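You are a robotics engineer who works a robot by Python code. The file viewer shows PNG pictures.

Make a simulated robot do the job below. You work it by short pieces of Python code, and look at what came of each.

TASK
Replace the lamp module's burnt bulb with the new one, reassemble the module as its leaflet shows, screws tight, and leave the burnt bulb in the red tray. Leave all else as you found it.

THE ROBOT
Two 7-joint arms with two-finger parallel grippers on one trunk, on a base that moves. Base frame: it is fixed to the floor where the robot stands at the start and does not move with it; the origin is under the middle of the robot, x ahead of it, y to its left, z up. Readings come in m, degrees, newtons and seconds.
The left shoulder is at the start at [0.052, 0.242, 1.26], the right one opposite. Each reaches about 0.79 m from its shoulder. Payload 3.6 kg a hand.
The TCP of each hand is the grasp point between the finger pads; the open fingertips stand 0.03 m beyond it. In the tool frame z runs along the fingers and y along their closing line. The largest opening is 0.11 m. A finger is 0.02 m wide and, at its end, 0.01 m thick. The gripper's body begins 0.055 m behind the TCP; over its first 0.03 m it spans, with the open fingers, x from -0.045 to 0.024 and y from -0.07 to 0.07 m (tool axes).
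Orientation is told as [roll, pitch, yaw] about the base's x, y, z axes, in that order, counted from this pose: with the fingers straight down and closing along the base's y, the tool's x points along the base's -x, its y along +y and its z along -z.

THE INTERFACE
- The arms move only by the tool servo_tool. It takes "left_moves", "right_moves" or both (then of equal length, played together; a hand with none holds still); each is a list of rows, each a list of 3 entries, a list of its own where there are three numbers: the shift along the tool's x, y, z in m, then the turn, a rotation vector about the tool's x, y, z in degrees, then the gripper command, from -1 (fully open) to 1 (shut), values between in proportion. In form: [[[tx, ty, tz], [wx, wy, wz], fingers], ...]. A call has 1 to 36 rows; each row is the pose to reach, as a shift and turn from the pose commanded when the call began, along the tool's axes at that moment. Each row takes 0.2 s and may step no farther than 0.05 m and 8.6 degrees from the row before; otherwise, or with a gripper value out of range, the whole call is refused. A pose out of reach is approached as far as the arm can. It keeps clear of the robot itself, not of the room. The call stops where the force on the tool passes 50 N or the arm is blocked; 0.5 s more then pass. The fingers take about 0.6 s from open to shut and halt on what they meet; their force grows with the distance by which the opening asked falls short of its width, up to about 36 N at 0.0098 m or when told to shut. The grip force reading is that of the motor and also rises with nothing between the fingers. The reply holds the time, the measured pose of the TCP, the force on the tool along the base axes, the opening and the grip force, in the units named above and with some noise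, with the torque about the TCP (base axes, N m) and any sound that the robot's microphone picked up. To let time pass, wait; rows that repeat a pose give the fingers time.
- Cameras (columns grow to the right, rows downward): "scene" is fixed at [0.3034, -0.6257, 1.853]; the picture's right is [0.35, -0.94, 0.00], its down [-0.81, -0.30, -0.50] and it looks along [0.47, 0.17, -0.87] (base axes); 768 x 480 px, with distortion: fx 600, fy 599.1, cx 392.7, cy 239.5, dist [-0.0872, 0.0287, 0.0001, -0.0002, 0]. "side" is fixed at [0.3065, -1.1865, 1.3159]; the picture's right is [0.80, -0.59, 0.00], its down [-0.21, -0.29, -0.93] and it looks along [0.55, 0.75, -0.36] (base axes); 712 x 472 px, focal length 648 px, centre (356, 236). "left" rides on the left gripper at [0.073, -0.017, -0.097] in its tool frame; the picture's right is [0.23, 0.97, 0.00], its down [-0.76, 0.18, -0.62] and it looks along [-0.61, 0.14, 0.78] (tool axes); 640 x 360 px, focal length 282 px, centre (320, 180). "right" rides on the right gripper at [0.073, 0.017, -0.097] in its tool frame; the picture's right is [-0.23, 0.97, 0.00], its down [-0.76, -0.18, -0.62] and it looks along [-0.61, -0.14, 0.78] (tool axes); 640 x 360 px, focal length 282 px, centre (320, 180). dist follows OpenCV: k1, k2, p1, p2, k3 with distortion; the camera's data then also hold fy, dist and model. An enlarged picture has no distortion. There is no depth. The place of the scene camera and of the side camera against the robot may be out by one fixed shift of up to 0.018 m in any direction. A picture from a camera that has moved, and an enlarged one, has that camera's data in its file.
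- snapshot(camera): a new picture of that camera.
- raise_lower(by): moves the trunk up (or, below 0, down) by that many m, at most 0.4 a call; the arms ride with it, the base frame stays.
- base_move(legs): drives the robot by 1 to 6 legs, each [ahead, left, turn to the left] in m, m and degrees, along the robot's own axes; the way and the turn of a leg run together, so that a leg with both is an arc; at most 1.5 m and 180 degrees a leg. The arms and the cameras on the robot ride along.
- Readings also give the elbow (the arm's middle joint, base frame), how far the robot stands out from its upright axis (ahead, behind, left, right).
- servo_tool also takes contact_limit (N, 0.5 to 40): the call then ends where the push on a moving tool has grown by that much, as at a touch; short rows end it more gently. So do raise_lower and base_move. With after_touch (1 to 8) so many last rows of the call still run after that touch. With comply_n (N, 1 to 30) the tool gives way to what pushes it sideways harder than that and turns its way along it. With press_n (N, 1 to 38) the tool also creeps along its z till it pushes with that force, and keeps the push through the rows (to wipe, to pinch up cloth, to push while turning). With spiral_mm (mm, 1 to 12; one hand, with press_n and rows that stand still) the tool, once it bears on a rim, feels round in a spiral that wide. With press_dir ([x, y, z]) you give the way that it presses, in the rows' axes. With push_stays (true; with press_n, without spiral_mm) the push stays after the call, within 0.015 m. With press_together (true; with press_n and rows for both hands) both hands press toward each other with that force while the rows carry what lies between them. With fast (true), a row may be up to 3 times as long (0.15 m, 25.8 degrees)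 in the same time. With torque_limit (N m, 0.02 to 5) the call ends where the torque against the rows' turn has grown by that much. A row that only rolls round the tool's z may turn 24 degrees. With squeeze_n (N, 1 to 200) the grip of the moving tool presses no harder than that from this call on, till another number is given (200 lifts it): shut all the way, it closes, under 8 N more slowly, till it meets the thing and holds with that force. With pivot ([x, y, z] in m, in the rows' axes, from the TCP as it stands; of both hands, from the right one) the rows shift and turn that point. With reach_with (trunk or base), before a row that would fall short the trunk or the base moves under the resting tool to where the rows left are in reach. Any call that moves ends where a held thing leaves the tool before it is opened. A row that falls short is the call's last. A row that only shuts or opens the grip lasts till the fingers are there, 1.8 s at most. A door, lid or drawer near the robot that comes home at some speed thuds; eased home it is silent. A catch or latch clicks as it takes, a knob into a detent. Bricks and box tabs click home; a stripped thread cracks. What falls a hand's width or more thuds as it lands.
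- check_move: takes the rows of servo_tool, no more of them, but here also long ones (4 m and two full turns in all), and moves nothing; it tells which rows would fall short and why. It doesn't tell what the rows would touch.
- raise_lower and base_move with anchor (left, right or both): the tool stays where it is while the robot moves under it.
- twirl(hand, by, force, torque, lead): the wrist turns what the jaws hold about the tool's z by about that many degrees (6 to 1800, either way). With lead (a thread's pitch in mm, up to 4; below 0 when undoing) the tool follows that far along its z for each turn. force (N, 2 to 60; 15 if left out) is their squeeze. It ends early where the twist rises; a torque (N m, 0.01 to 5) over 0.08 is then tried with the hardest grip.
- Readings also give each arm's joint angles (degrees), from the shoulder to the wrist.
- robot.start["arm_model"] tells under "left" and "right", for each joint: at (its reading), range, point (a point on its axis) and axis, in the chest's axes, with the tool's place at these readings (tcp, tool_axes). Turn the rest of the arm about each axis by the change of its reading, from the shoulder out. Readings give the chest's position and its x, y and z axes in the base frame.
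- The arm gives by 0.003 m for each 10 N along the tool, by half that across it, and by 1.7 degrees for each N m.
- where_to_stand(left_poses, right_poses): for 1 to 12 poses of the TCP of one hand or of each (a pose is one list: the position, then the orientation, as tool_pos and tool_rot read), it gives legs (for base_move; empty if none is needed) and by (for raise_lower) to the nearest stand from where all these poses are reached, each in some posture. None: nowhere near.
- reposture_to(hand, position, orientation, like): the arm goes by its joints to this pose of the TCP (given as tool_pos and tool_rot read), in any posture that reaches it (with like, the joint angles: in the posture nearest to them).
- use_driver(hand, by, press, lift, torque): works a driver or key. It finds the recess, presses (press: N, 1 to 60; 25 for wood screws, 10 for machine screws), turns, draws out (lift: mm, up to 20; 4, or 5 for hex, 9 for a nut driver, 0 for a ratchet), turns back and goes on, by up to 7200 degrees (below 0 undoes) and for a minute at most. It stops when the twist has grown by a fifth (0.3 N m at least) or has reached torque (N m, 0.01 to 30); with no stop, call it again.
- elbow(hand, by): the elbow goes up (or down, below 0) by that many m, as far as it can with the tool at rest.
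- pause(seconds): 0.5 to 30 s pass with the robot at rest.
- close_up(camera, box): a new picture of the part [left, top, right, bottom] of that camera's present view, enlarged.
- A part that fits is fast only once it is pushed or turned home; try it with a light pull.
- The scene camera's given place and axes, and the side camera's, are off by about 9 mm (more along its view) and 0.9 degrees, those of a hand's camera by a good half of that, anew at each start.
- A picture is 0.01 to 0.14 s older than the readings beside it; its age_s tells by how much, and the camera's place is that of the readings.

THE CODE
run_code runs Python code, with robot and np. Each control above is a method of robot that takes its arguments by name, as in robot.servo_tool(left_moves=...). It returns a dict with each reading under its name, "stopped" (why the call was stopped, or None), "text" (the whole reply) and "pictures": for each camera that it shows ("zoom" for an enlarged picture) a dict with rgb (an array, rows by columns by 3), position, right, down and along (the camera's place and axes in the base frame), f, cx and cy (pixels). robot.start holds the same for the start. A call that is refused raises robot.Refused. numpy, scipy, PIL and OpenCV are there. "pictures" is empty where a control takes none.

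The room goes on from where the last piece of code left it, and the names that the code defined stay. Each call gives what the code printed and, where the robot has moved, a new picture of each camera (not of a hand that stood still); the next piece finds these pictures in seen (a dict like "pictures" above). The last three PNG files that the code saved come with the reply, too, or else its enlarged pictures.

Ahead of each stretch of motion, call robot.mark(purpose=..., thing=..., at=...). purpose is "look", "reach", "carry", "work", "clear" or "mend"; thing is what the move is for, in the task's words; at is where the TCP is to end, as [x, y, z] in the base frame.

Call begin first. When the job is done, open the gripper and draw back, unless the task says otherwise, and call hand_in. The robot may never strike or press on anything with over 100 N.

Request:
begin()

```text
The code runs in /workdir/runs/start0.
time: 0.0
left_tool_pos: [0.4069, -0.0675, 1.1983]
left_tool_rot: [0.0, 0.0, 0.0]
left_ft_force: [-0.1, 0.2, -0.1]
left_torque: [-0.01, 0.0, 0.02]
left_finger_gap: 0.11
left_grip_force: 0.0
left_joint angles: [115.1, 0.4, -90.1, 83.4, 146.8, -112.7, 120.3]
left_elbow: [0.3443, 0.2136, 1.3666]
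right_tool_pos: [0.2638, -0.4009, 1.0702]
right_tool_rot: [-0.2, 0.1, 0.1]
right_ft_force: [0.1, 0.0, 0.4]
right_torque: [0.0, -0.03, -0.01]
right_finger_gap: 0.1098
right_grip_force: 0.1
right_joint angles: [15.4, 122.9, -29.2, 139.2, 118.9, -65.1, 51.8]
right_elbow: [0.0492, -0.512, 1.4211]
trunk travel left (down, up): [-0.375, 0.388]
robot x, y, heading: [0.0026, -0.0004, 0.0]
stands out: [0.465, 0.27, 0.296, 0.589]
chest position: [0.032, -0.0, 1.2612]
chest axes: [[0.996, 0.0, -0.089], [0.0, 1.0, 0.0002], [0.089, -0.0002, 0.996]]
at 0 s; pictures: scene, right, left, side
```

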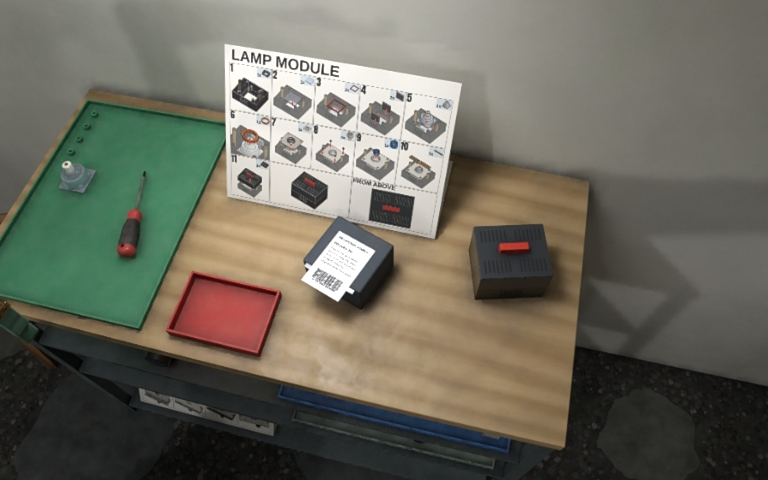

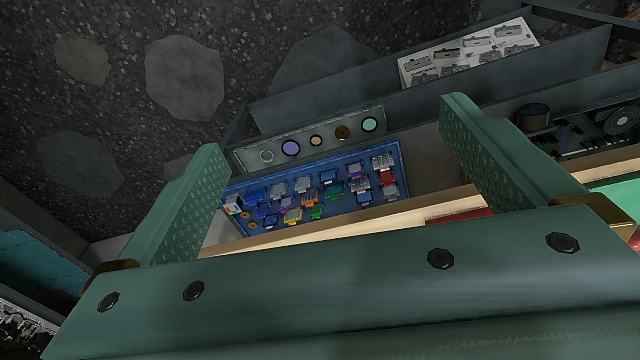

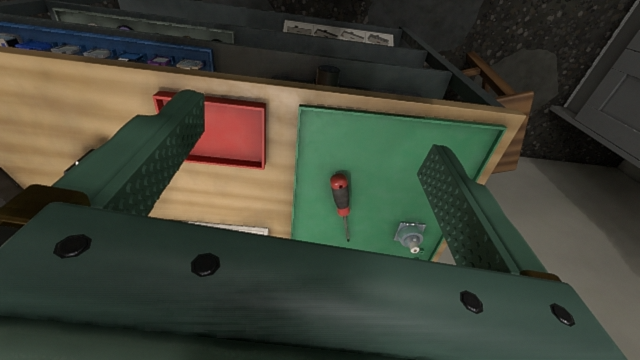

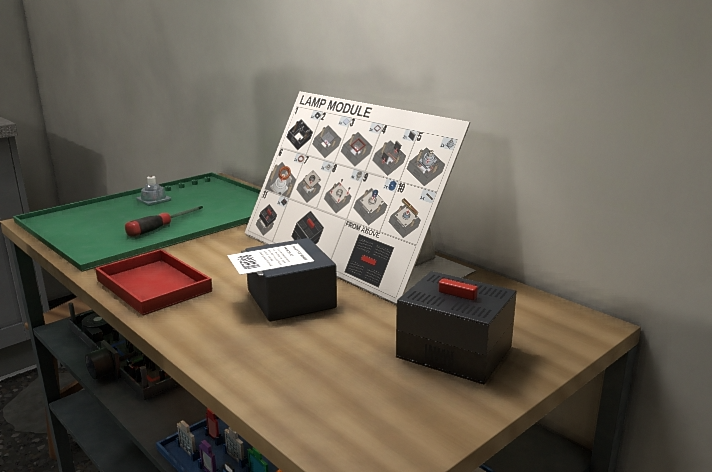

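```python
from PIL import Image
import os
def save(p,name):
    Image.fromarray(np.asarray(p['rgb']).astype(np.uint8)).save(name)
def cu(cam,box,name):
    r=robot.close_up(camera=cam,box=box)
    p=r['pictures']['zoom']; save(p,name); return p
p=cu('scene',[220,35,470,245],'a.png'); print(p['rgb'].shape,{k:v for k,v in p.items() if k!='rgb'})
cu('scene',[290,205,410,315],'b.png')
cu('side',[235,85,480,305],'c.png')
print(robot.start.keys()); print(robot.start['arm_model'])
```

```text
(480, 768, 3) {'position': array([ 0.3034, -0.6257,  1.853 ]), 'right': array([ 0.3505, -0.9366,  0.    ]), 'down': array([-0.8117, -0.3038, -0.4988]), 'along': array([ 0.4672,  0.1748, -0.8667]), 'f': 1346.6, 'cx': 493.1, 'cy': 467.3, 'age_s': 0.108}
dict_keys(['stopped', 'text', 'time', 'left_tool_pos', 'left_tool_rot', 'left_ft_force', 'left_torque', 'left_finger_gap', 'left_grip_force', 'left_joint angles', 'left_elbow', 'right_tool_pos', 'right_tool_rot', 'right_ft_force', 'right_torque', 'right_finger_gap', 'right_grip_force', 'right_joint angles', 'right_elbow', 'trunk travel left (down, up)', 'robot x, y, heading', 'stands out', 'chest position', 'chest axes', 'pictures', 'arm_model'])
{'left': {'at': [115.1, 0.45, -90.13, 83.41, 146.83, -112.73, 120.28], 'range': [[-66.0, 170.0], [-23.0, 147.0], [-147.0, 147.0], [2.0, 144.0], [-164.0, 164.0], [-164.0, 164.0], [-172.0, 172.0]], 'point': [[0.0195, 0.174, 0.0002], [0.0195, 0.242, 0.0002], [0.1042, 0.2427, 0.0399], [0.3022, 0.2153, 0.1327], [0.3387, 0.1274, 0.1496], [0.3607, -0.067, 0.1594], [0.3656, -0.067, 0.1046]], 'axis': [[0.0, -1.0, 0.0002], [-0.4245, 0.0002, 0.9054], [-0.9054, -0.0079, -0.4245], [0.4245, 0.0021, -0.9054], [-0.112, 0.9924, -0.0502], [-0.7894, 0.4367, 0.4314], [-0.089, 0.0005, 0.996]], 'slides': [False, False, False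, False, False, False, False], 'tcp': [0.3776, -0.067, -0.0298], 'tool_axes': [[-0.996, -0.0002, -0.089], [-0.0001, 1.0, -0.0005], [0.089, -0.0005, -0.996]]}, 'right': {'at': [15.35, 122.86, -29.18, 139.25, 118.9, -65.13, 51.83], 'range': [[-66.0, 170.0], [-23.0, 147.0], [-147.0, 147.0], [2.0, 144.0], [-164.0, 164.0], [-164.0, 164.0], [-172.0, 172.0]], 'point': [[0.0195, -0.1734, 0.0003], [0.0195, -0.2414, 0.0003], [0.006, -0.32, 0.0493], [0.0023, -0.5112, 0.1588], [0.0878, -0.4903, 0.1188], [0.2306, -0.3995, 0.0203], [0.2356, -0.3996, -0.0345]], 'axis': [[0.0, -1.0, 0.0002], [-0.9642, 0.0, -0.2651], [-0.1439, -0.8399, 0.5234], [0.2757, 0.4739, 0.8363], [0.7294, 0.4635, -0.5031], [0.7241, -0.5341, -0.4364], [0.0893, -0.0016, -0.996]], 'slides': [False, False, False, False, False, False, False], 'tcp': [0.2476, -0.3998, -0.169], 'tool_axes': [[-0.996, -0.0026, -0.0893], [-0.0025, 1.0, -0.0018], [0.0893, -0.0016, -0.996]]}}
at 0 s; pictures: a.png, b.png, c.png
```

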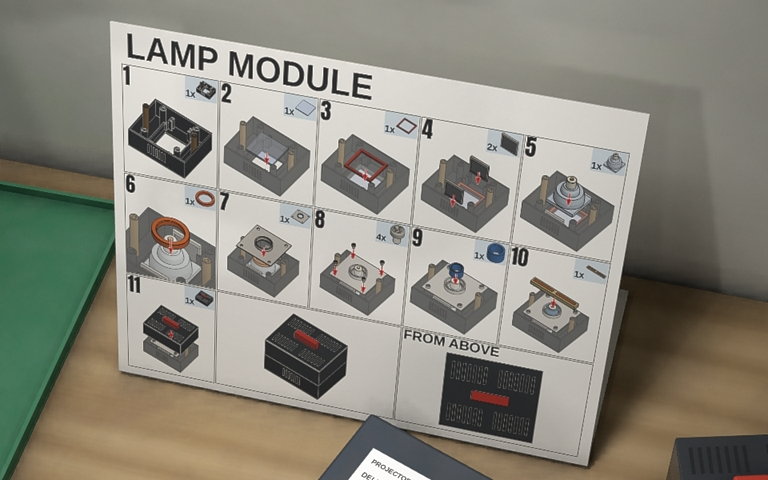

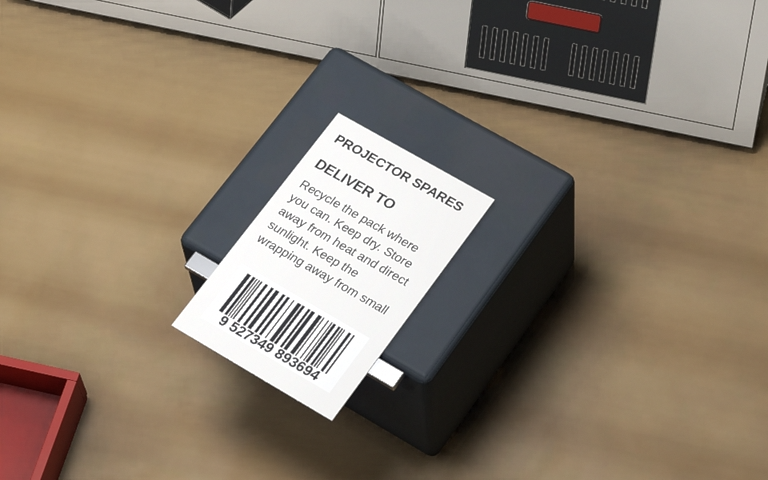

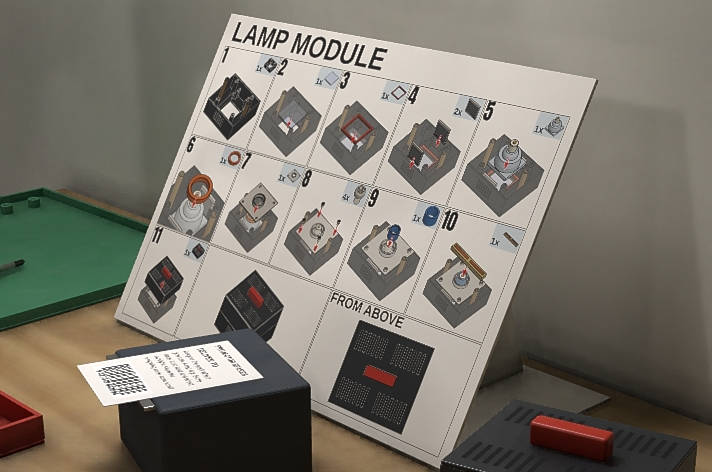

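```python
cu('scene',[226,60,330,130],'a.png')
cu('scene',[345,75,460,150],'b.png')
cu('scene',[226,112,330,180],'c.png')
```

```text
at 0 s; pictures: a.png, b.png, c.png
```

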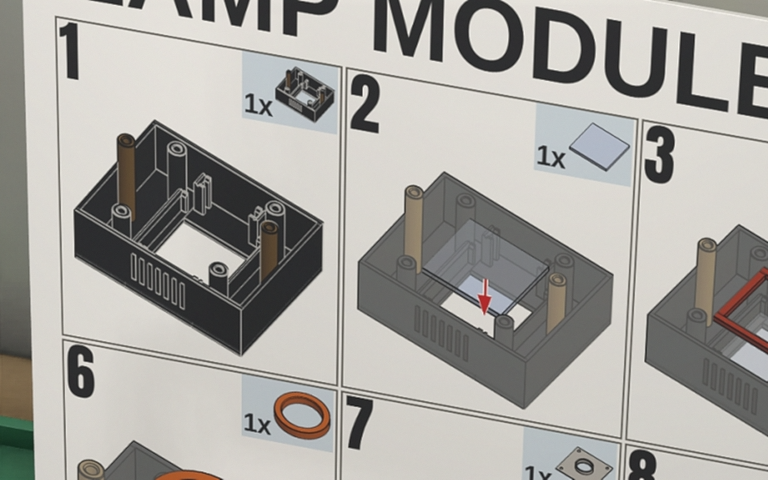

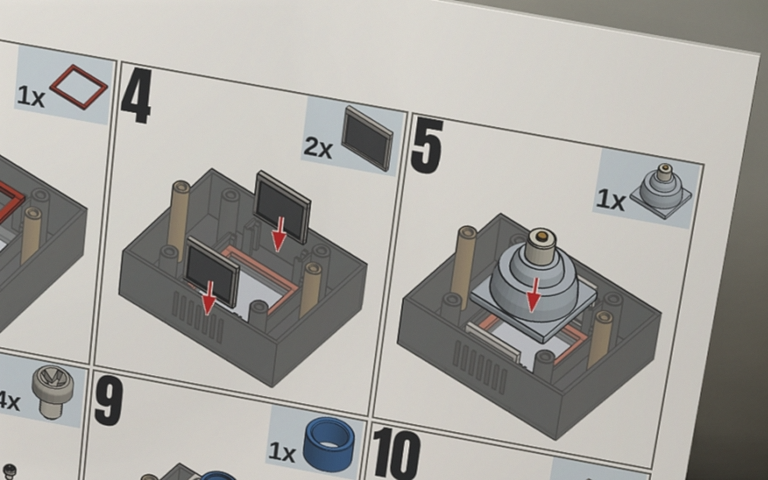

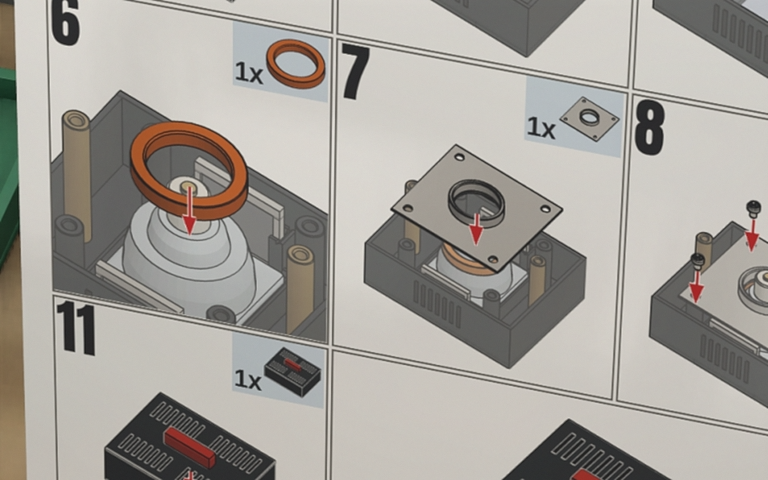

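```python
cu('scene',[305,120,410,190],'a.png')
cu('scene',[350,128,455,195],'b.png')
cu('scene',[222,155,345,220],'c.png')
```

```text
at 0 s; pictures: a.png, b.png, c.png
```

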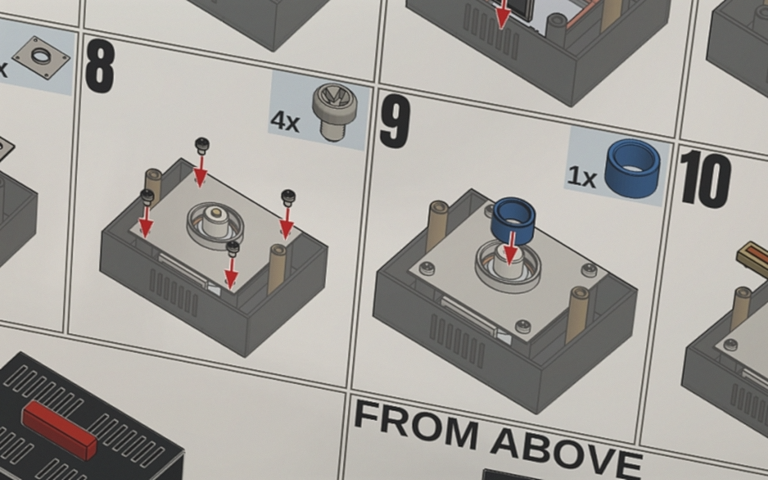

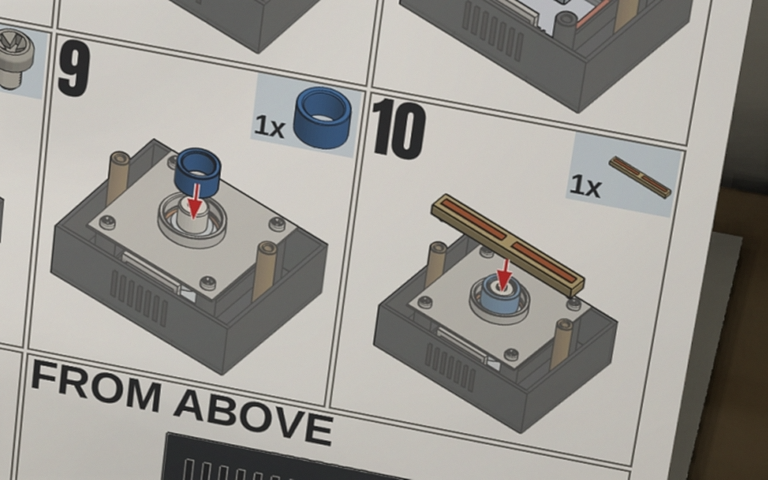

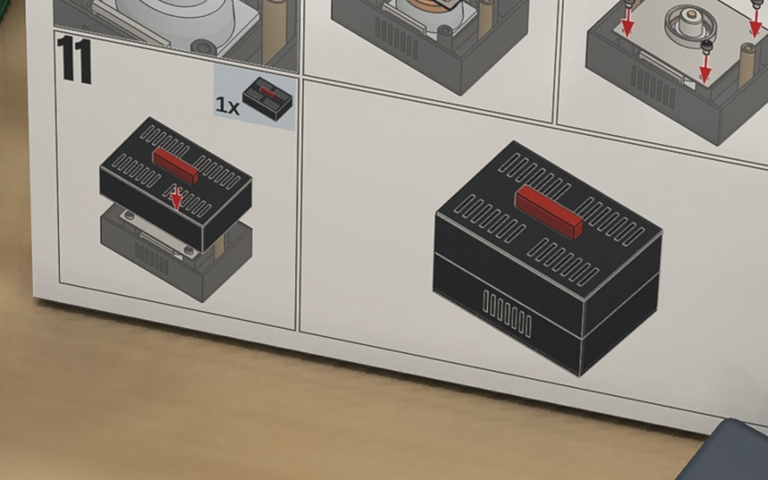

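```python
cu('scene',[30,100,170,200],'a.png')
cu('scene',[60,160,200,270],'b.png')
cu('scene',[450,210,570,310],'c.png')
```

```text
at 0 s; pictures: a.png, b.png, c.png
```

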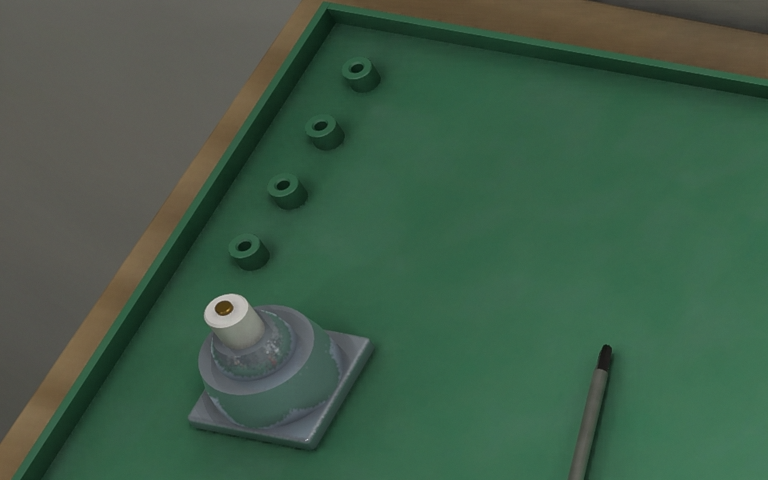

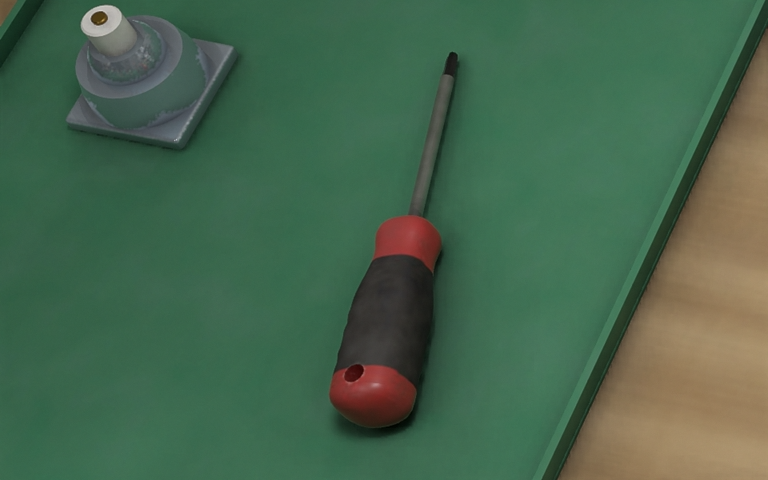

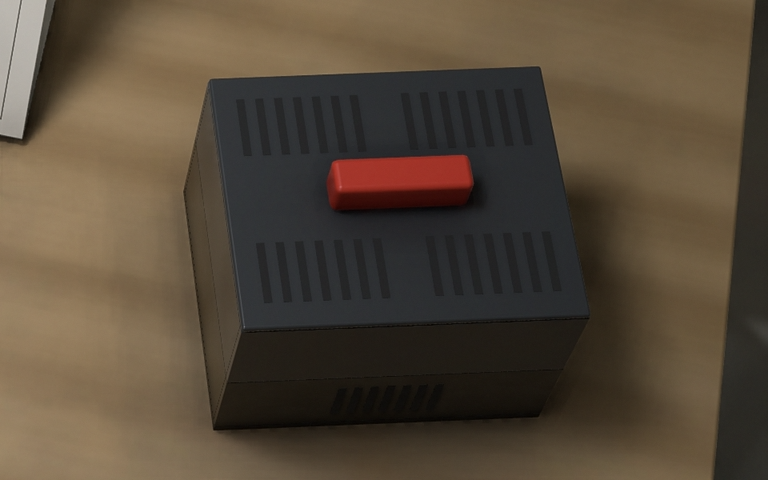

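```python
S0=robot.start['pictures']
for k,v in S0.items(): print(k,{a:b for a,b in v.items() if a!='rgb'})
zs1=cu('side',[380,260,540,390],'a.png')
zs2=cu('side',[110,160,240,250],'b.png')
zs3=cu('side',[80,235,230,325],'c.png')
zc1=robot.close_up(camera='scene',box=[450,210,570,310])['pictures']['zoom']
zc2=robot.close_up(camera='scene',box=[30,100,170,200])['pictures']['zoom']
zc3=robot.close_up(camera='scene',box=[60,160,200,270])['pictures']['zoom']
```

```text
scene {'position': array([ 0.3034, -0.6257,  1.853 ]), 'right': array([ 0.3505, -0.9366,  0.    ]), 'down': array([-0.8117, -0.3038, -0.4988]), 'along': array([ 0.4672,  0.1748, -0.8667]), 'f': 600.0, 'cx': 392.7, 'cy': 239.5, 'fy': 599.1, 'dist': array([-0.0872,  0.0287,  0.0001, -0.0002,  0.    ]), 'model': 'radial', 'age_s': 0.108}
right {'position': array([ 0.1919, -0.3836,  1.1678]), 'right': array([ 0.225 ,  0.9743, -0.0014]), 'down': array([ 0.7613, -0.1749,  0.6243]), 'along': array([ 0.6081, -0.1415, -0.7812]), 'f': 282.3, 'cx': 320.0, 'cy': 180.0, 'age_s': 0.099}
left {'position': array([ 0.3333, -0.0837,  1.2957]), 'right': array([-0.2276,  0.9738,  0.0012]), 'down': array([0.763 , 0.1775, 0.6216]), 'along': array([ 0.6051,  0.1423, -0.7834]), 'f': 282.3, 'cx': 320.0, 'cy': 180.0, 'age_s': 0.086}
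side {'position': array([ 0.3065, -1.1865,  1.3159]), 'right': array([ 0.8046, -0.5938,  0.    ]), 'down': array([-0.2123, -0.2877, -0.9339]), 'along': array([ 0.5545,  0.7514, -0.3576]), 'f': 648.4, 'cx': 356.0, 'cy': 236.0, 'age_s': 0.106}
at 0 s; pictures: a.png, b.png, c.png
```

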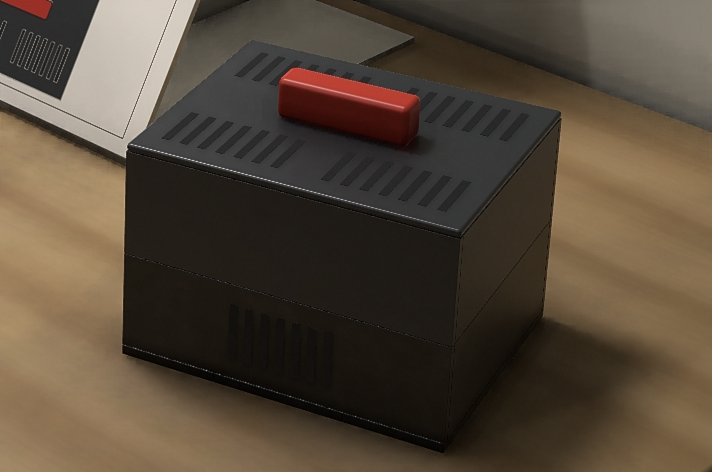

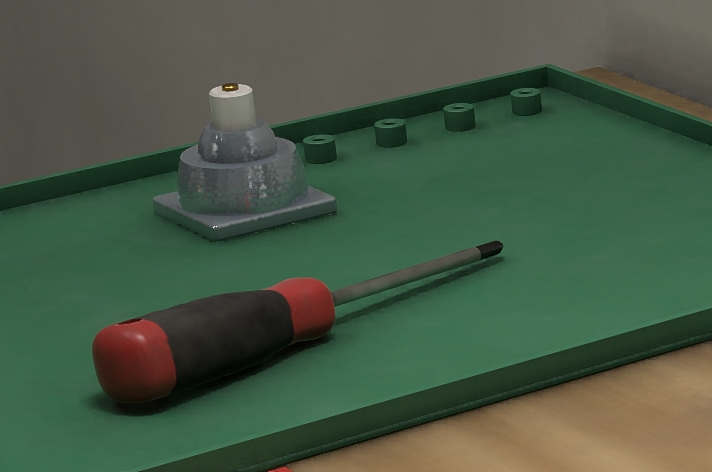

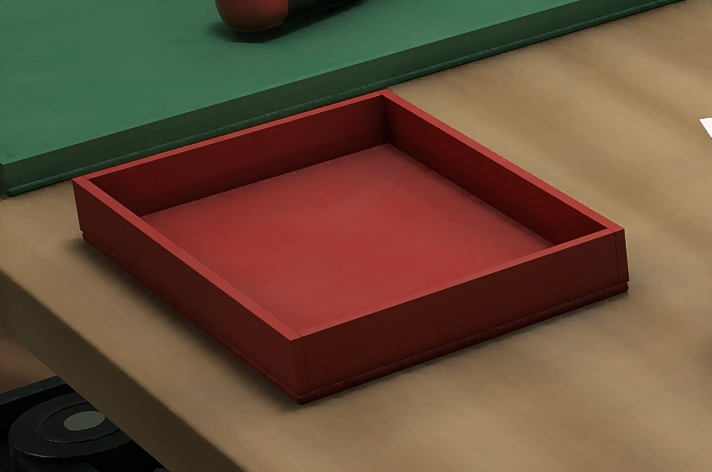

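```python
import cv2
from scipy.spatial.transform import Rotation as Rot
np.set_printoptions(precision=4,suppress=True,linewidth=160)
def ray(p,uv):
    u,v=uv
    if 'dist' in p and p.get('dist') is not None:
        K=np.array([[p['f'],0,p['cx']],[0,p.get('fy',p['f']),p['cy']],[0,0,1.]])
        x,y=cv2.undistortPoints(np.array([[[u,v]]],float),K,np.array(p['dist'],float))[0,0]
    else:
        x,y=(u-p['cx'])/p['f'],(v-p['cy'])/p['f']
    d=np.array(p['right'])*x+np.array(p['down'])*y+np.array(p['along'])
    return np.array(p['position'],float),d/np.linalg.norm(d)
def tri(*obs):
    A=np.zeros((3,3));b=np.zeros(3);rs=[]
    for p,uv in obs:
        o,d=ray(p,uv);M=np.eye(3)-np.outer(d,d);A+=M;b+=M@o;rs.append((o,d))
    X=np.linalg.solve(A,b)
    return X,[round(float(np.linalg.norm(np.cross(X-o,d))),4) for o,d in rs]
def onz(p,uv,z):
    o,d=ray(p,uv);return o+d*(z-o[2])/d[2]
def proj(p,X):
    v=np.array(X)-p['position'];x=v@p['right']/(v@p['along']);y=v@p['down']/(v@p['along'])
    if p.get('dist') is not None:
        k=p['dist'];r2=x*x+y*y;s=1+k[0]*r2+k[1]*r2*r2;x*=s;y*=s
    return np.array([p['cx']+p['f']*x,p['cy']+p.get('fy',p['f'])*y])
for n,a,b in [('top FL',(243,330),(127,148)),('top FR',(589,317),(461,235)),('top BR',(541,67),(561,112)),('top BL',(209,79),(252,41)),('bot FL',(214,430),(123,353)),('bot FR',(540,416),(445,451))]:
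    print(n,tri((zc1,a),(zs1,b)))
for n,a,b in [('bulbtop',(224,307),(230,86)),('s1',(245,245),(319,139)),('s2',(283,184),(390,123)),('s3',(320,125),(458,107)),('s4',(357,67),(525,92)),('tip',(607,346),(503,245)),('bulb corner',(314,444),(213,230)),('bulb c2',(371,340),(336,198)),('bulb c3',(189,417),(154,199)),('matcorner',(327,3),(548,65))]:
    print(n,tri((zc2,a),(zs2,b)))
sc=S0['scene'];L0=S0['left']
for n,a,b,c in [('tray FL',(167,329),(73,180),(266,101)),('tray FR',(260,353),(294,339),(153,93)),('tray BR',(281,291),(624,229),None),('tray BL',(192,271),(387,90),(265,168))]:
    print(n,tri((sc,a),(zs3,b)), tri((sc,a),(zs3,b),(L0,c)) if c else '')
print(tri((zc2,(224,307)),(zs2,(230,86)),(L0,(415,250))))
print(tri((zc2,(607,346)),(zs2,(503,245)),(L0,(348,241))))
```

```text
top FL (array([ 0.7859, -0.6123,  0.9369]), [0.0086, 0.0086])
top FR (array([ 0.833 , -0.7274,  0.9378]), [0.008, 0.008])
top BR (array([ 0.9292, -0.687 ,  0.939 ]), [0.008, 0.008])
top BL (array([ 0.8827, -0.5713,  0.9375]), [0.0092, 0.0092])
bot FL (array([ 0.7852, -0.6125,  0.8533]), [0.0095, 0.0095])
bot FR (array([ 0.8325, -0.7282,  0.8552]), [0.0084, 0.0084])
bulbtop (array([0.7613, 0.2372, 0.913 ]), [0.016, 0.016])
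s1 (array([0.8172, 0.2934, 0.8655]), [0.0167, 0.0167])
s2 (array([0.8535, 0.2987, 0.8653]), [0.0168, 0.0168])
s3 (array([0.8892, 0.3034, 0.8657]), [0.0168, 0.0168])
s4 (array([0.9255, 0.3083, 0.8657]), [0.0168, 0.0168])
tip (array([0.8273, 0.1116, 0.8609]), [0.0157, 0.0157])
bulb corner (array([0.7358, 0.2017, 0.8622]), [0.0153, 0.0153])
bulb c2 (array([0.7928, 0.2105, 0.8629]), [0.0163, 0.0163])
bulb c3 (array([0.73  , 0.2621, 0.8615]), [0.0163, 0.0163])
matcorner (array([0.9546, 0.3454, 0.866 ]), [0.0167, 0.0167])
tray FL (array([ 0.5345, -0.1222,  0.8745]), [0.0123, 0.0123]) (array([ 0.5314, -0.124 ,  0.8742]), [0.0098, 0.0151, 0.0061])
tray FR (array([ 0.5531, -0.2972,  0.8771]), [0.012, 0.012]) (array([ 0.553 , -0.2955,  0.8749]), [0.0112, 0.0129, 0.0019])
tray BR (array([ 0.6722, -0.2804,  0.8757]), [0.0122, 0.0122]) 
tray BL (array([ 0.6529, -0.107 ,  0.8742]), [0.0142, 0.0142]) (array([ 0.6517, -0.1108,  0.8771]), [0.0146, 0.0139, 0.0014])
(array([0.7587, 0.2258, 0.9196]), [0.0182, 0.0145, 0.0041])
(array([0.8237, 0.1016, 0.8675]), [0.0175, 0.0147, 0.0034])
at 0 s; pictures: none, as the robot has not moved
```

```python
for n,uv in [('table FR',(565,447)),('table BR',(589,181)),('table BL',(92,90)),('front mid',(280,385)),('front l',(20,315)),('mat FR',(140,327)),('mat BR',(226,125)),('leaf L',(227,197)),('leaf R',(436,238)),('box',(362,307)),('box',(393,275))]:
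    print(n,onz(sc,uv,0.86))
def wts(**k):
    r=robot.where_to_stand(**k); print({a:b for a,b in r.items() if a not in('pictures',)}); return r
wts(right_poses=[[0.857,-0.65,0.95,0,0,22]]) if False else None
try:
    wts(right_poses=[[0.857,-0.65,0.95,0,0,22],[0.857,-0.65,1.10,0,0,22]])
except Exception as e: print(e)
```

```text
table FR [ 0.5736 -0.8218  0.86  ]
table BR [ 1.1089 -0.753   0.86  ]
table BL [0.9684 0.3609 0.86  ]
front mid [ 0.5064 -0.3468  0.86  ]
front l [0.4492 0.1589 0.86  ]
mat FR [ 0.5109 -0.0655  0.86  ]
mat BR [0.9807 0.0138 0.86  ]
leaf L [ 0.8145 -0.0797  0.86  ]
leaf R [ 0.8708 -0.5019  0.86  ]
box [ 0.6882 -0.4229  0.86  ]
box [ 0.7679 -0.4525  0.86  ]
{'stopped': None, 'text': 'legs: [[0.3, -0.45, 0.0], [0.0, 0.0, 15.0]]\nby: 0.0', 'legs': [[0.3, -0.45, 0.0], [0.0, 0.0, 15.0]], 'by': 0.0}
at 0 s; pictures: scene, side
```

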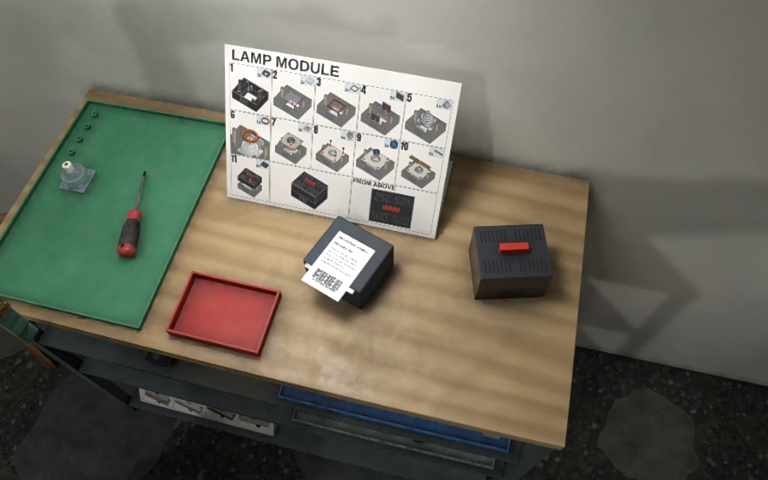

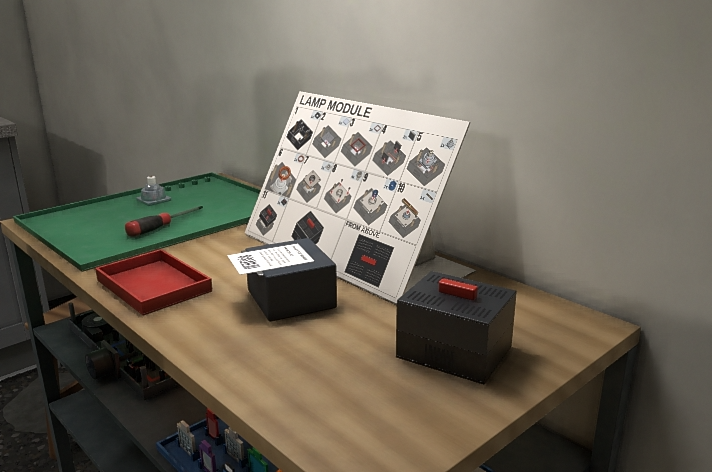

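```python
R0=np.diag([-1.,1.,-1.])
def rpy2R(r): return Rot.from_euler('xyz',r,degrees=True).as_matrix()@R0
def R2rpy(R): return Rot.from_matrix(R@R0.T).as_euler('xyz',degrees=True)
ST=dict(robot.start)
def pose(h): return np.array(ST[h+'_tool_pos'],float),rpy2R(ST[h+'_tool_rot'])
def relrow(p0,Ra,p,R,g):
    return [list(map(float,Ra.T@(np.array(p)-p0))),list(map(float,Rot.from_matrix(Ra.T@R).as_rotvec(degrees=True))),float(g)]
def chk(h,targets):
    p0,Ra=pose(h)
    rows=[relrow(p0,Ra,p,R if np.ndim(R)==2 else rpy2R(R),-1) for p,R in targets]
    r=robot.check_move(**{h+'_moves':rows}); return r['text']
for x in [0.6,0.66,0.72,0.8,0.9]:
    print(x,chk('left',[([x,0.2,0.89],[0,0,0])]))
```

```text
0.6 every row is in reach
0.66 left hand would fall short: row 1 (row 1: the arm is stretched; short by 0.048 m and 0.0 degrees; the last pose is in reach with the trunk moved by -0.2 m; with reach_with the robot looks for a place from which the rows are in reach)
0.72 left hand would fall short: row 1 (row 1: the arm is stretched; short by 0.136 m and 0.0 degrees; the last pose is in reach with the trunk moved by -0.2 m; with reach_with the robot looks for a place from which the rows are in reach)
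0.8 left hand would fall short: row 1 (row 1: the arm is stretched; short by 0.239 m and 0.0 degrees; no clear posture reaches the last pose from here; it does with the base 0.1 m ahead and 0.0 to the left and the trunk moved by -0.3; with reach_with the robot looks for a place from which the rows are in reach)
0.9 left hand would fall short: row 1 (row 1: the arm is stretched; short by 0.358 m and 0.0 degrees; no clear posture reaches the last pose from here; it does with the base 0.2 m ahead and 0.0 to the left and the trunk moved by -0.3; with reach_with the robot looks for a place from which the rows are in reach)
at 0 s; pictures: scene, side
```

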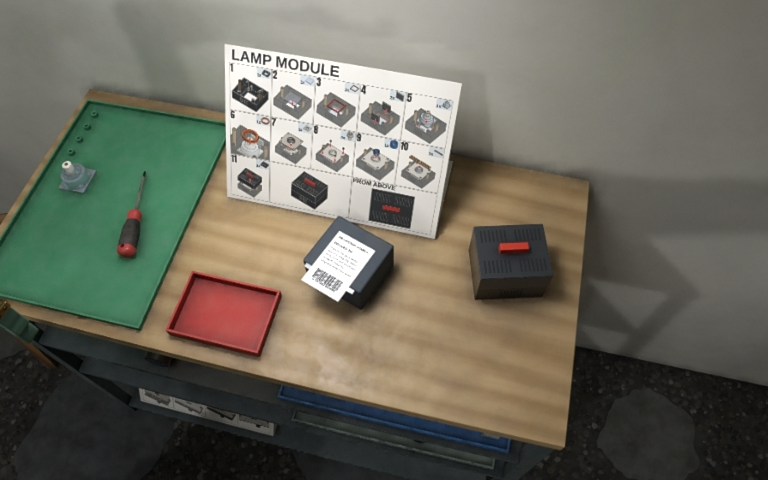

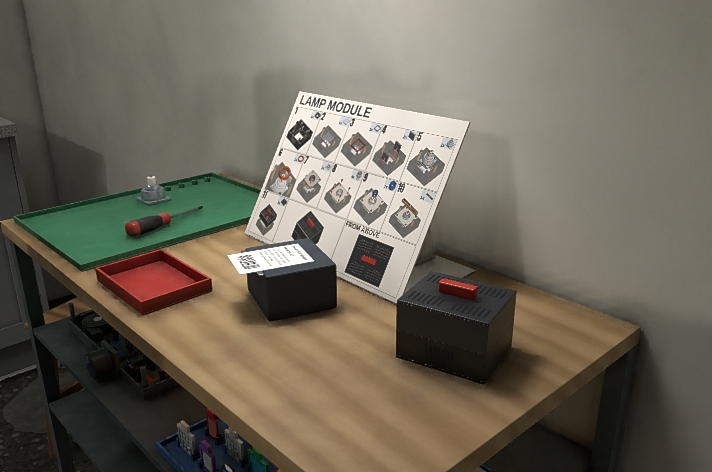

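```python
import time
zl1=cu('left',[300,160,460,265],'a.png')
zl2=cu('left',[140,70,330,180],'b.png')
print({k:v for k,v in zl1.items() if k!='rgb'})
```

```text
{'position': array([ 0.3333, -0.0837,  1.2957]), 'right': array([-0.2276,  0.9738,  0.0012]), 'down': array([0.763 , 0.1775, 0.6216]), 'along': array([ 0.6051,  0.1423, -0.7834]), 'f': 967.9, 'cx': 114.3, 'cy': 68.6, 'age_s': 0.086}
at 0 s; pictures: a.png, b.png
```

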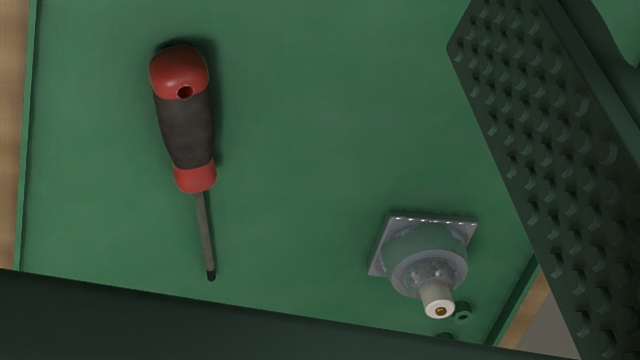

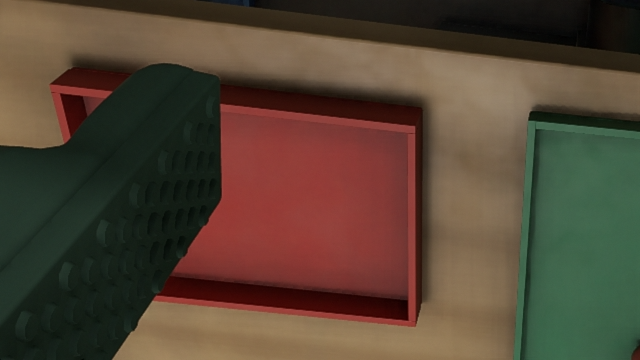

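```python
from scipy.optimize import least_squares
CAMS=['scene','side','left','right']
CORR={c:np.zeros(6) for c in CAMS}
OBS=[]
def meta(p): return {k:v for k,v in p.items() if k!='rgb'}
def cor(cam,p,c=None):
    c=CORR[cam] if c is None else c
    Rc=np.stack([p['right'],p['down'],p['along']],1).astype(float)
    u,_,vt=np.linalg.svd(Rc);Rc=u@vt
    q=dict(p);q['position']=np.array(p['position'])+Rc@c[:3]
    Rn=Rc@Rot.from_rotvec(c[3:]).as_matrix()
    q['right'],q['down'],q['along']=Rn.T
    return q
def add(cam,p,d,s=1.5):
    m=meta(p)
    for n,uv in d.items(): OBS.append((cam,m,n,np.array(uv,float),s))
PTS={};EXTRA=[]
def ba(verbose=True):
    names=sorted({o[2] for o in OBS if sum(1 for q in OBS if q[2]==o[2])>1})
    ob=[o for o in OBS if o[2] in names]
    X0=[tri(*[(cor(o[0],o[1]),o[3]) for o in ob if o[2]==n])[0] for n in names]
    x0=np.concatenate([CORR[c] for c in CAMS]+X0)
    sig={'scene':[.009,.009,.012]+[.011]*3,'side':[.009,.009,.012]+[.011]*3,'left':[.003,.003,.004]+[.006]*3,'right':[.003,.003,.004]+[.006]*3}
    def res(x):
        C={c:x[6*i:6*i+6] for i,c in enumerate(CAMS)}
        P={n:x[24+3*i:27+3*i] for i,n in enumerate(names)}
        cache={};r=[]
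        for cam,m,n,uv,s in ob:
            if id(m) not in cache: cache[id(m)]=cor(cam,m,C[cam])
            r.append((proj(cache[id(m)],P[n])-uv)/s)
        for c in CAMS: r.append(C[c]/np.array(sig[c]))
        for f in EXTRA: r.append(np.atleast_1d(f(C,P)))
        return np.concatenate(r)
    s=least_squares(res,x0,loss='soft_l1',f_scale=2.0,x_scale=0.005)
    cov=np.linalg.inv(s.jac.T@s.jac);sd=np.sqrt(np.diag(cov))
    for i,c in enumerate(CAMS):
        CORR[c]=s.x[6*i:6*i+6]
        if verbose: print(c,CORR[c][:3]*1000,np.degrees(CORR[c][3:]),'sd',(sd[6*i:6*i+3]*1000).round(1))
    r=res(s.x)
    for i,n in enumerate(names):
        PTS[n]=s.x[24+3*i:27+3*i]
        if verbose: print(n,PTS[n],(sd[24+3*i:27+3*i]*1000).round(1),'maxres %.1f'%max(np.hypot(*r[2*j:2*j+2]) for j,o in enumerate(ob) if o[2]==n))
add('scene',zc1,{'mFL':(243,330),'mFR':(589,317),'mBR':(541,67),'mBL':(209,79),'mbFL':(214,430),'mbFR':(540,416)},2)
add('side',zs1,{'mFL':(127,148),'mFR':(461,235),'mBR':(561,112),'mBL':(252,41),'mbFL':(123,353),'mbFR':(445,451)},2)
add('scene',zc2,{'bulbtop':(224,307),'s1':(245,245),'s2':(283,184),'s3':(320,125),'s4':(357,67),'tip':(607,346),'bFR':(314,444),'bBR':(371,340),'bFL':(189,417),'matBL':(327,3)},2)
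add('side',zs2,{'bulbtop':(230,86),'s1':(319,139),'s2':(390,123),'s3':(458,107),'s4':(525,92),'tip':(503,245),'bFR':(213,230),'bBR':(336,198),'bFL':(154,199),'matBL':(548,65)},2)
add('left',zl1,{'bulbtop':(441,312),'s1':(463,317),'tip':(211,280),'bFR':(390,217),'bBR':(369,274),'bFL':(477,223)},1.5)
add('scene',sc,{'tFL':(167,329),'tFR':(260,353),'tBR':(281,291),'tBL':(192,271)},1)
add('side',zs3,{'tFL':(73,180),'tFR':(294,339),'tBR':(624,229),'tBL':(387,90)},2)
add('left',zl2,{'tFL':(415,125),'tFR':(51,85),'tBL':(416,326)},1.5)
add('left',zl1,{'hole':(185,92)},2);add('scene',zc3,{'hole':(354,373)},2);add('side',zs2,{'hole':(129,322)},3)
ba()
```

```text
scene [ 2.5283 -1.2771  9.298 ] [0.3931 0.3514 0.5873] sd [6.4 6.1 7.2]
side [-2.2957  3.8802 -3.6529] [ 0.0689 -0.3043  0.2313] sd [6.8 6.2 8.7]
left [ 0.2684  0.4545 -0.983 ] [ 0.0481 -0.0828 -0.3195] sd [3.  2.9 3.8]
right [-0. -0. -0.] [-0.  0.  0.] sd [3. 3. 4.]
bBR [0.794  0.2003 0.8703] [7.6 7.1 8.2] maxres 0.8
bFL [0.7313 0.2495 0.87  ] [7.2 7.8 8.5] maxres 0.4
bFR [0.7375 0.1914 0.87  ] [7.  6.9 8.1] maxres 1.2
bulbtop [0.7621 0.2244 0.9212] [7.3 7.3 7.8] maxres 0.2
hole [0.6508 0.0306 0.8931] [5.6 4.9 7. ] maxres 0.7
mBL [ 0.8829 -0.5728  0.9388] [6.6 5.8 6.2] maxres 0.1
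mBR [ 0.9294 -0.688   0.9393] [7.1 6.6 6.5] maxres 0.4
mFL [ 0.7869 -0.6128  0.9373] [5.9 5.8 5.9] maxres 0.2
mFR [ 0.8342 -0.7275  0.937 ] [6.4 6.6 6.2] maxres 0.2
matBL [0.953  0.3293 0.8761] [9.9 9.6 9.1] maxres 0.3
mbFL [ 0.7865 -0.6127  0.8533] [6.1 5.9 6.5] maxres 0.2
mbFR [ 0.8339 -0.7281  0.854 ] [6.6 6.7 6.8] maxres 0.0
s1 [0.8177 0.2801 0.8741] [8.2 8.4 8.6] maxres 0.2
s2 [0.8534 0.2848 0.8744] [8.6 8.6 8.7] maxres 0.2
s3 [0.8886 0.289  0.875 ] [9.  8.7 8.8] maxres 0.2
s4 [0.9244 0.2934 0.8752] [9.4 8.9 8.9] maxres 0.0
tBL [ 0.6549 -0.1133  0.8796] [5.3 4.1 6.5] maxres 0.8
tBR [ 0.6738 -0.2833  0.879 ] [5.2 4.8 6.2] maxres 0.1
tFL [ 0.5359 -0.1273  0.8789] [4.5 3.9 6.4] maxres 1.5
tFR [ 0.5562 -0.2961  0.8779] [4.5 4.3 5.9] maxres 1.4
tip [0.8271 0.1006 0.8688] [7.4 6.  7.7] maxres 0.8
at 0 s; pictures: none, as the robot has not moved
```

```python
from scipy.spatial.transform import Slerp
G={'left':-1.0,'right':-1.0}
def g_of(gap): return float(np.clip(1-2*gap/0.11,-1,1))
LOG=[]
def upd(r,show=True):
    for k,v in r.items():
        if k not in('pictures',): ST[k]=v
    ST['pics']=r.get('pictures',{})
    LOG.append({k:v for k,v in r.items() if k!='pictures'})
    if show:
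        print('t',r.get('time'),'stopped:',r.get('stopped'))
        for h in('left','right'):
            if h+'_tool_pos' in r: print(' ',h,r[h+'_tool_pos'],r[h+'_tool_rot'],'F',r[h+'_ft_force'],'T',r[h+'_torque'],'gap',r[h+'_finger_gap'],r[h+'_grip_force'],'q',r[h+'_joint angles'],'elb',r[h+'_elbow'])
        known=('time','left_','right_','trunk travel','robot x','stands out','chest')
        for l in r['text'].split('\n'):
            if l and not l.startswith(known): print('  >',l)
    return r
def asR(R): return np.array(R,float) if np.ndim(R)==2 else rpy2R(R)
def path(h,wps,step=0.04,ang=7.5,n=None,blend=0.025):
    """wps: list of (pos,R or rpy or None,grip or None). smooth path, corners rounded"""
    p0,Ra=pose(h);P=[p0];Rs=[Ra];gs=[G[h]]
    for p,R,g in wps:
        P.append(P[-1] if p is None else np.array(p,float));Rs.append(Rs[-1] if R is None else asR(R));gs.append(gs[-1] if g is None else g)
    c=[max(np.linalg.norm(P[i+1]-P[i])/step,np.degrees(Rot.from_matrix(Rs[i].T@Rs[i+1]).magnitude())/ang,1e-3) for i in range(len(P)-1)]
    T=np.concatenate([[0],np.cumsum(c)]);P=np.array(P)
    N=n or max(1,int(np.ceil(T[-1]*1.0+(1 if T[-1]>1.5 else 0))))
    # ease in and out over one row
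    if N>=3:
        w=np.ones(N);w[0]=0.55;w[-1]=0.45;ts=np.cumsum(w)/w.sum()*T[-1]
    else: ts=np.arange(1,N+1)/N*T[-1]
    ts[-1]=T[-1];ts=np.minimum(ts,T[-1])
    sl=Slerp(T,Rot.from_matrix(np.array(Rs)))
    rows=[]
    for t in ts:
        p=np.array([np.interp(t,T,P[:,k]) for k in range(3)])
        rows.append(relrow(p0,Ra,p,sl(t).as_matrix(),np.interp(t,T,gs)))
    return rows
def go(left=None,right=None,step=0.04,ang=7.5,hold=0,show=True,check=False,**kw):
    W={h:w for h,w in(('left',left),('right',right)) if w}
    N=max(len(path(h,w,step,ang)) for h,w in W.items())
    a={}
    for h,w in W.items():
        rows=path(h,w,step,ang,n=N);rows+= [rows[-1]]*hold;a[h+'_moves']=rows
    if check: return robot.check_move(**a)['text']
    r=robot.servo_tool(**a,**kw)
    for h in W: G[h]=a[h+'_moves'][-1][2]
    return upd(r,show)
def grip(h,g,n=1,**kw):
    r=robot.servo_tool(**{h+'_moves':[[[0,0,0],[0,0,0],float(g)]]*n},**kw);G[h]=float(g);return upd(r)
def body(): print('base',ST['robot x, y, heading'],'chest',ST['chest position'],ST['chest axes'],'out',ST['stands out'],ST['trunk travel left (down, up)'])
Lc=cor('left',zl1)
for n,uv,z in[('butt',(177,52),0.874),('neck',(193,165),0.874),('collar',(197,190),0.872)]: print(n,onz(Lc,uv,z))
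robot.mark(purpose='reach',thing='screwdriver',at=[0.71,0.055,0.88])
go(left=[([0.56,0.0,1.24],[0,0,21.7],g_of(0.07))],right=[([0.42,-0.36,1.30],[0,0,0],None)])
upd(robot.raise_lower(by=-0.2));body()
```

```text
butt [0.6398 0.0232 0.874 ]
neck [0.7204 0.0559 0.874 ]
collar [0.7423 0.065  0.872 ]
t 2.9 stopped: None
  left [0.5587, -0.0004, 1.2383] [0.0, 0.1, 21.6] F [-0.6, -0.5, 0.3] T [-0.01, -0.02, -0.03] gap 0.0701 0.0 q [114.1, -6.0, -91.6, 38.1, 150.8, -128.5, 113.2] elb [0.3413, 0.1835, 1.3619]
  right [0.4095, -0.3633, 1.2897] [0.0, -0.3, -0.3] F [-0.3, 0.0, 0.8] T [-0.02, -0.01, -0.02] gap 0.1098 0.2 q [-17.5, 126.0, 39.8, 98.4, 163.9, -117.5, 69.2] elb [0.1467, -0.4801, 1.4351]
  > right hand out of reach, approached as far as the arm can: row 9 (row 9: joint 5 at its end (1 is at the shoulder); short by 0.015 m and 0.0 degrees)
  > left joints allow a turn about the tool's z of: [310.0, -60.0]
  > right joints allow a turn about the tool's z of: [100.0, -250.0]
t 5.9 stopped: None
  left [0.558, 0.0003, 1.0401] [0.0, 0.0, 21.6] F [0.5, 0.0, 1.1] T [0.01, 0.0, 0.02] gap 0.0701 0.0 q [130.5, 5.4, -94.8, 68.2, 153.8, -119.3, 125.2] elb [0.4071, 0.239, 1.1844]
  right [0.4695, -0.3632, 1.0289] [0.2, 9.0, -0.2] F [0.5, -0.6, -0.4] T [0.03, -0.01, -0.01] gap 0.1098 0.0 q [-13.6, 125.4, 37.7, 100.3, 163.6, -116.4, 68.8] elb [0.2381, -0.4886, 1.2157]
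  > the right hand was carried 0.06 m aside
base [0.0025, -0.0004, 0.0] chest [0.1001, 0.0004, 1.064] [[0.9602, 0.0, -0.2792], [0.0, 1.0, 0.0002], [0.2792, -0.0002, 0.9602]] out [0.614, 0.27, 0.308, 0.564] [-0.175, 0.588]
at 6 s; pictures: scene, right, left, side
```

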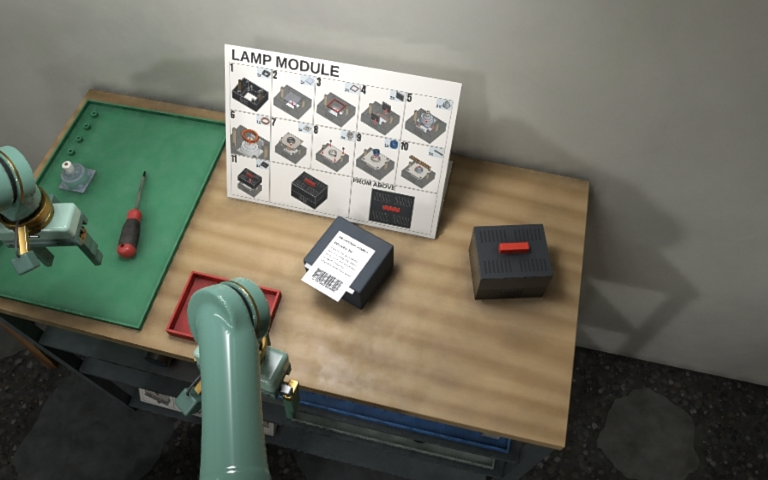

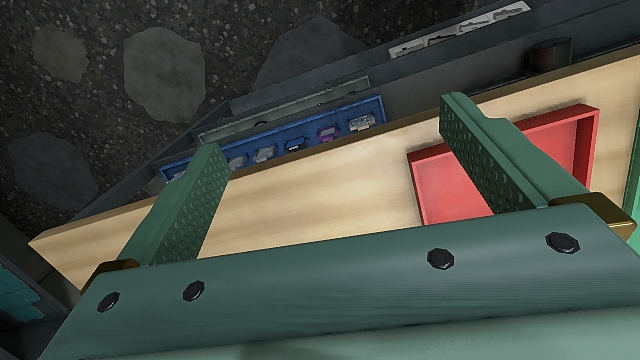

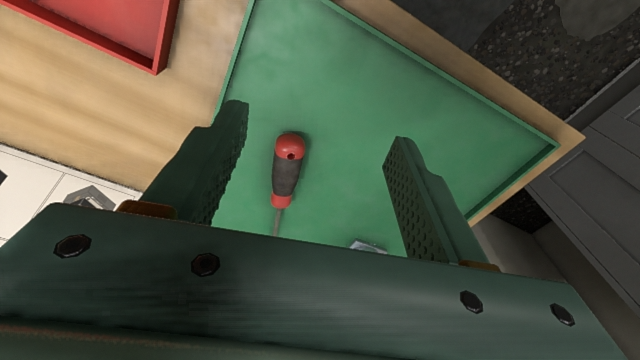

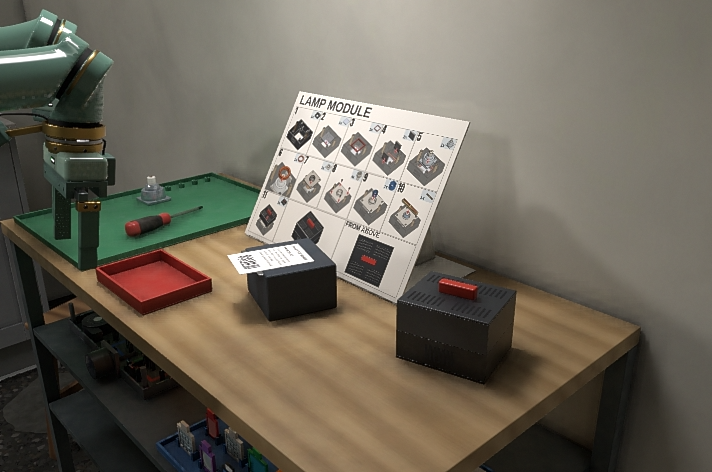

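```python
AM=robot.start['arm_model']
def chestT():
    return np.array(ST['chest position'],float),np.array(ST['chest axes'],float).T
def fk(h,q,ch=None,full=False):
    m=AM[h];cp,cR=ch or chestT()
    R=np.eye(3);t=np.zeros(3);pts=[];axs=[]
    for i in range(7):
        a=np.array(m['axis'][i]);a=a/np.linalg.norm(a);p=np.array(m['point'][i])
        pts.append(cp+cR@(R@p+t));axs.append(cR@R@a)
        Ri=Rot.from_rotvec(a*np.radians(q[i]-m['at'][i])).as_matrix()
        t=t+R@(p-Ri@p);R=R@Ri
    P=cp+cR@(R@np.array(m['tcp'])+t);Rt=cR@R@np.array(m['tool_axes']).T
    return (P,Rt,np.array(pts),np.array(axs)) if full else (P,Rt)
def ik(h,p,R,q0,ch=None,it=80,center=0.0):
    q=np.array(q0,float);rg=np.array(AM[h]['range']);R=asR(R)
    for _ in range(it):
        P,Rt,pts,axs=fk(h,q,ch,True)
        e=np.concatenate([np.array(p)-P,0.2*Rot.from_matrix(R@Rt.T).as_rotvec()])
        J=np.concatenate([np.cross(axs,P-pts).T,0.2*axs.T])
        W=np.ones(7)
        for k in range(2):
            Jw=J*W;Jp=Jw.T@np.linalg.inv(Jw@Jw.T+1e-4*np.eye(6));dq=np.degrees(Jp@e)
            if center and _<it-15:
                u=(q-rg.mean(1))/(rg[:,1]-rg[:,0])*2;dq+=W*((np.eye(7)-Jp@Jw)@(-center*u**5))
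            bad=((q<=rg[:,0]+1e-6)&(dq<0))|((q>=rg[:,1]-1e-6)&(dq>0))
            if not bad.any():break
            W[bad]=0
        dq*=min(1,15/max(np.abs(dq).max(),1e-9));q=np.clip(q+dq,rg[:,0],rg[:,1])
        if not center and np.linalg.norm(e)<1e-5:break
    return q,np.linalg.norm(e)
def margin(h,q):
    rg=np.array(AM[h]['range']);return np.minimum(q-rg[:,0],rg[:,1]-q).min()
for h in('left','right'):
    P,Rt=fk(h,ST[h+'_joint angles']);print(P,R2rpy(Rt))
def chest_at(x,y,hd,z=1.064):
    pit=np.interp(z,[0.86,1.064,1.2612],[28,16.2,5.1]);cx=np.interp(z,[0.86,1.064,1.2612],[0.163,0.0976,0.0294])
    Rz=Rot.from_euler('z',hd,degrees=True).as_matrix()
    return np.array([x,y,0])+Rz@np.array([cx,0,z]),Rz@Rot.from_euler('y',pit,degrees=True).as_matrix()
rng=np.random.default_rng(0)
def sols(h,p,R,ch=None,n=40):
    rg=np.array(AM[h]['range']);out=[]
    for i in range(n):
        q,e=ik(h,p,R,rg[:,0]+rng.random(7)*(rg[:,1]-rg[:,0]),ch,it=90,center=15)
        if e<1e-3 and not any(np.abs(q-o).max()<20 for o in out): out.append(q)
    out.sort(key=lambda q:-margin(h,q))
    for q in out[:6]: print('   ',q.round(0),'m',margin(h,q).round(0),'elb',fk(h,q,ch,True)[2][3].round(2))
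    return out
for z in(1.064,1.16):
  ch=chest_at(0.235,-0.55,7,z)
  print('z',z,'right driver');sols('right',[0.86,-0.65,1.08],[0,0,20],ch,25)
  print('left part');sols('left',[0.86,-0.65,0.93],[0,0,-20],ch,25)
zl3=cu('left',[200,90,420,260],'a.png');zl4=cu('left',[100,0,300,110],'b.png')
P1={k:v for k,v in seen.items()}
```

```text
[0.5582 0.001  1.0408] [-0.0162 -0.1138 21.5456]
[ 0.4695 -0.3637  1.029 ] [ 0.1105  8.9394 -0.1641]
z 1.064 right driver
    [ 134.   23.  -99.   64. -115.  130.  162.] m 10.0 elb [ 0.66 -0.84  1.19]
    [ 132.   24.  -95.   64.  158. -133.   78.] m 6.0 elb [ 0.66 -0.84  1.19]
left part
z 1.16 right driver
    [ 112.   23.  -88.   64.  140. -125.   72.] m 24.0 elb [ 0.65 -0.84  1.21]
    [ 115.   23.  -94.   64. -120.  120.  166.] m 6.0 elb [ 0.65 -0.84  1.23]
left part
at 6 s; pictures: a.png, b.png
```

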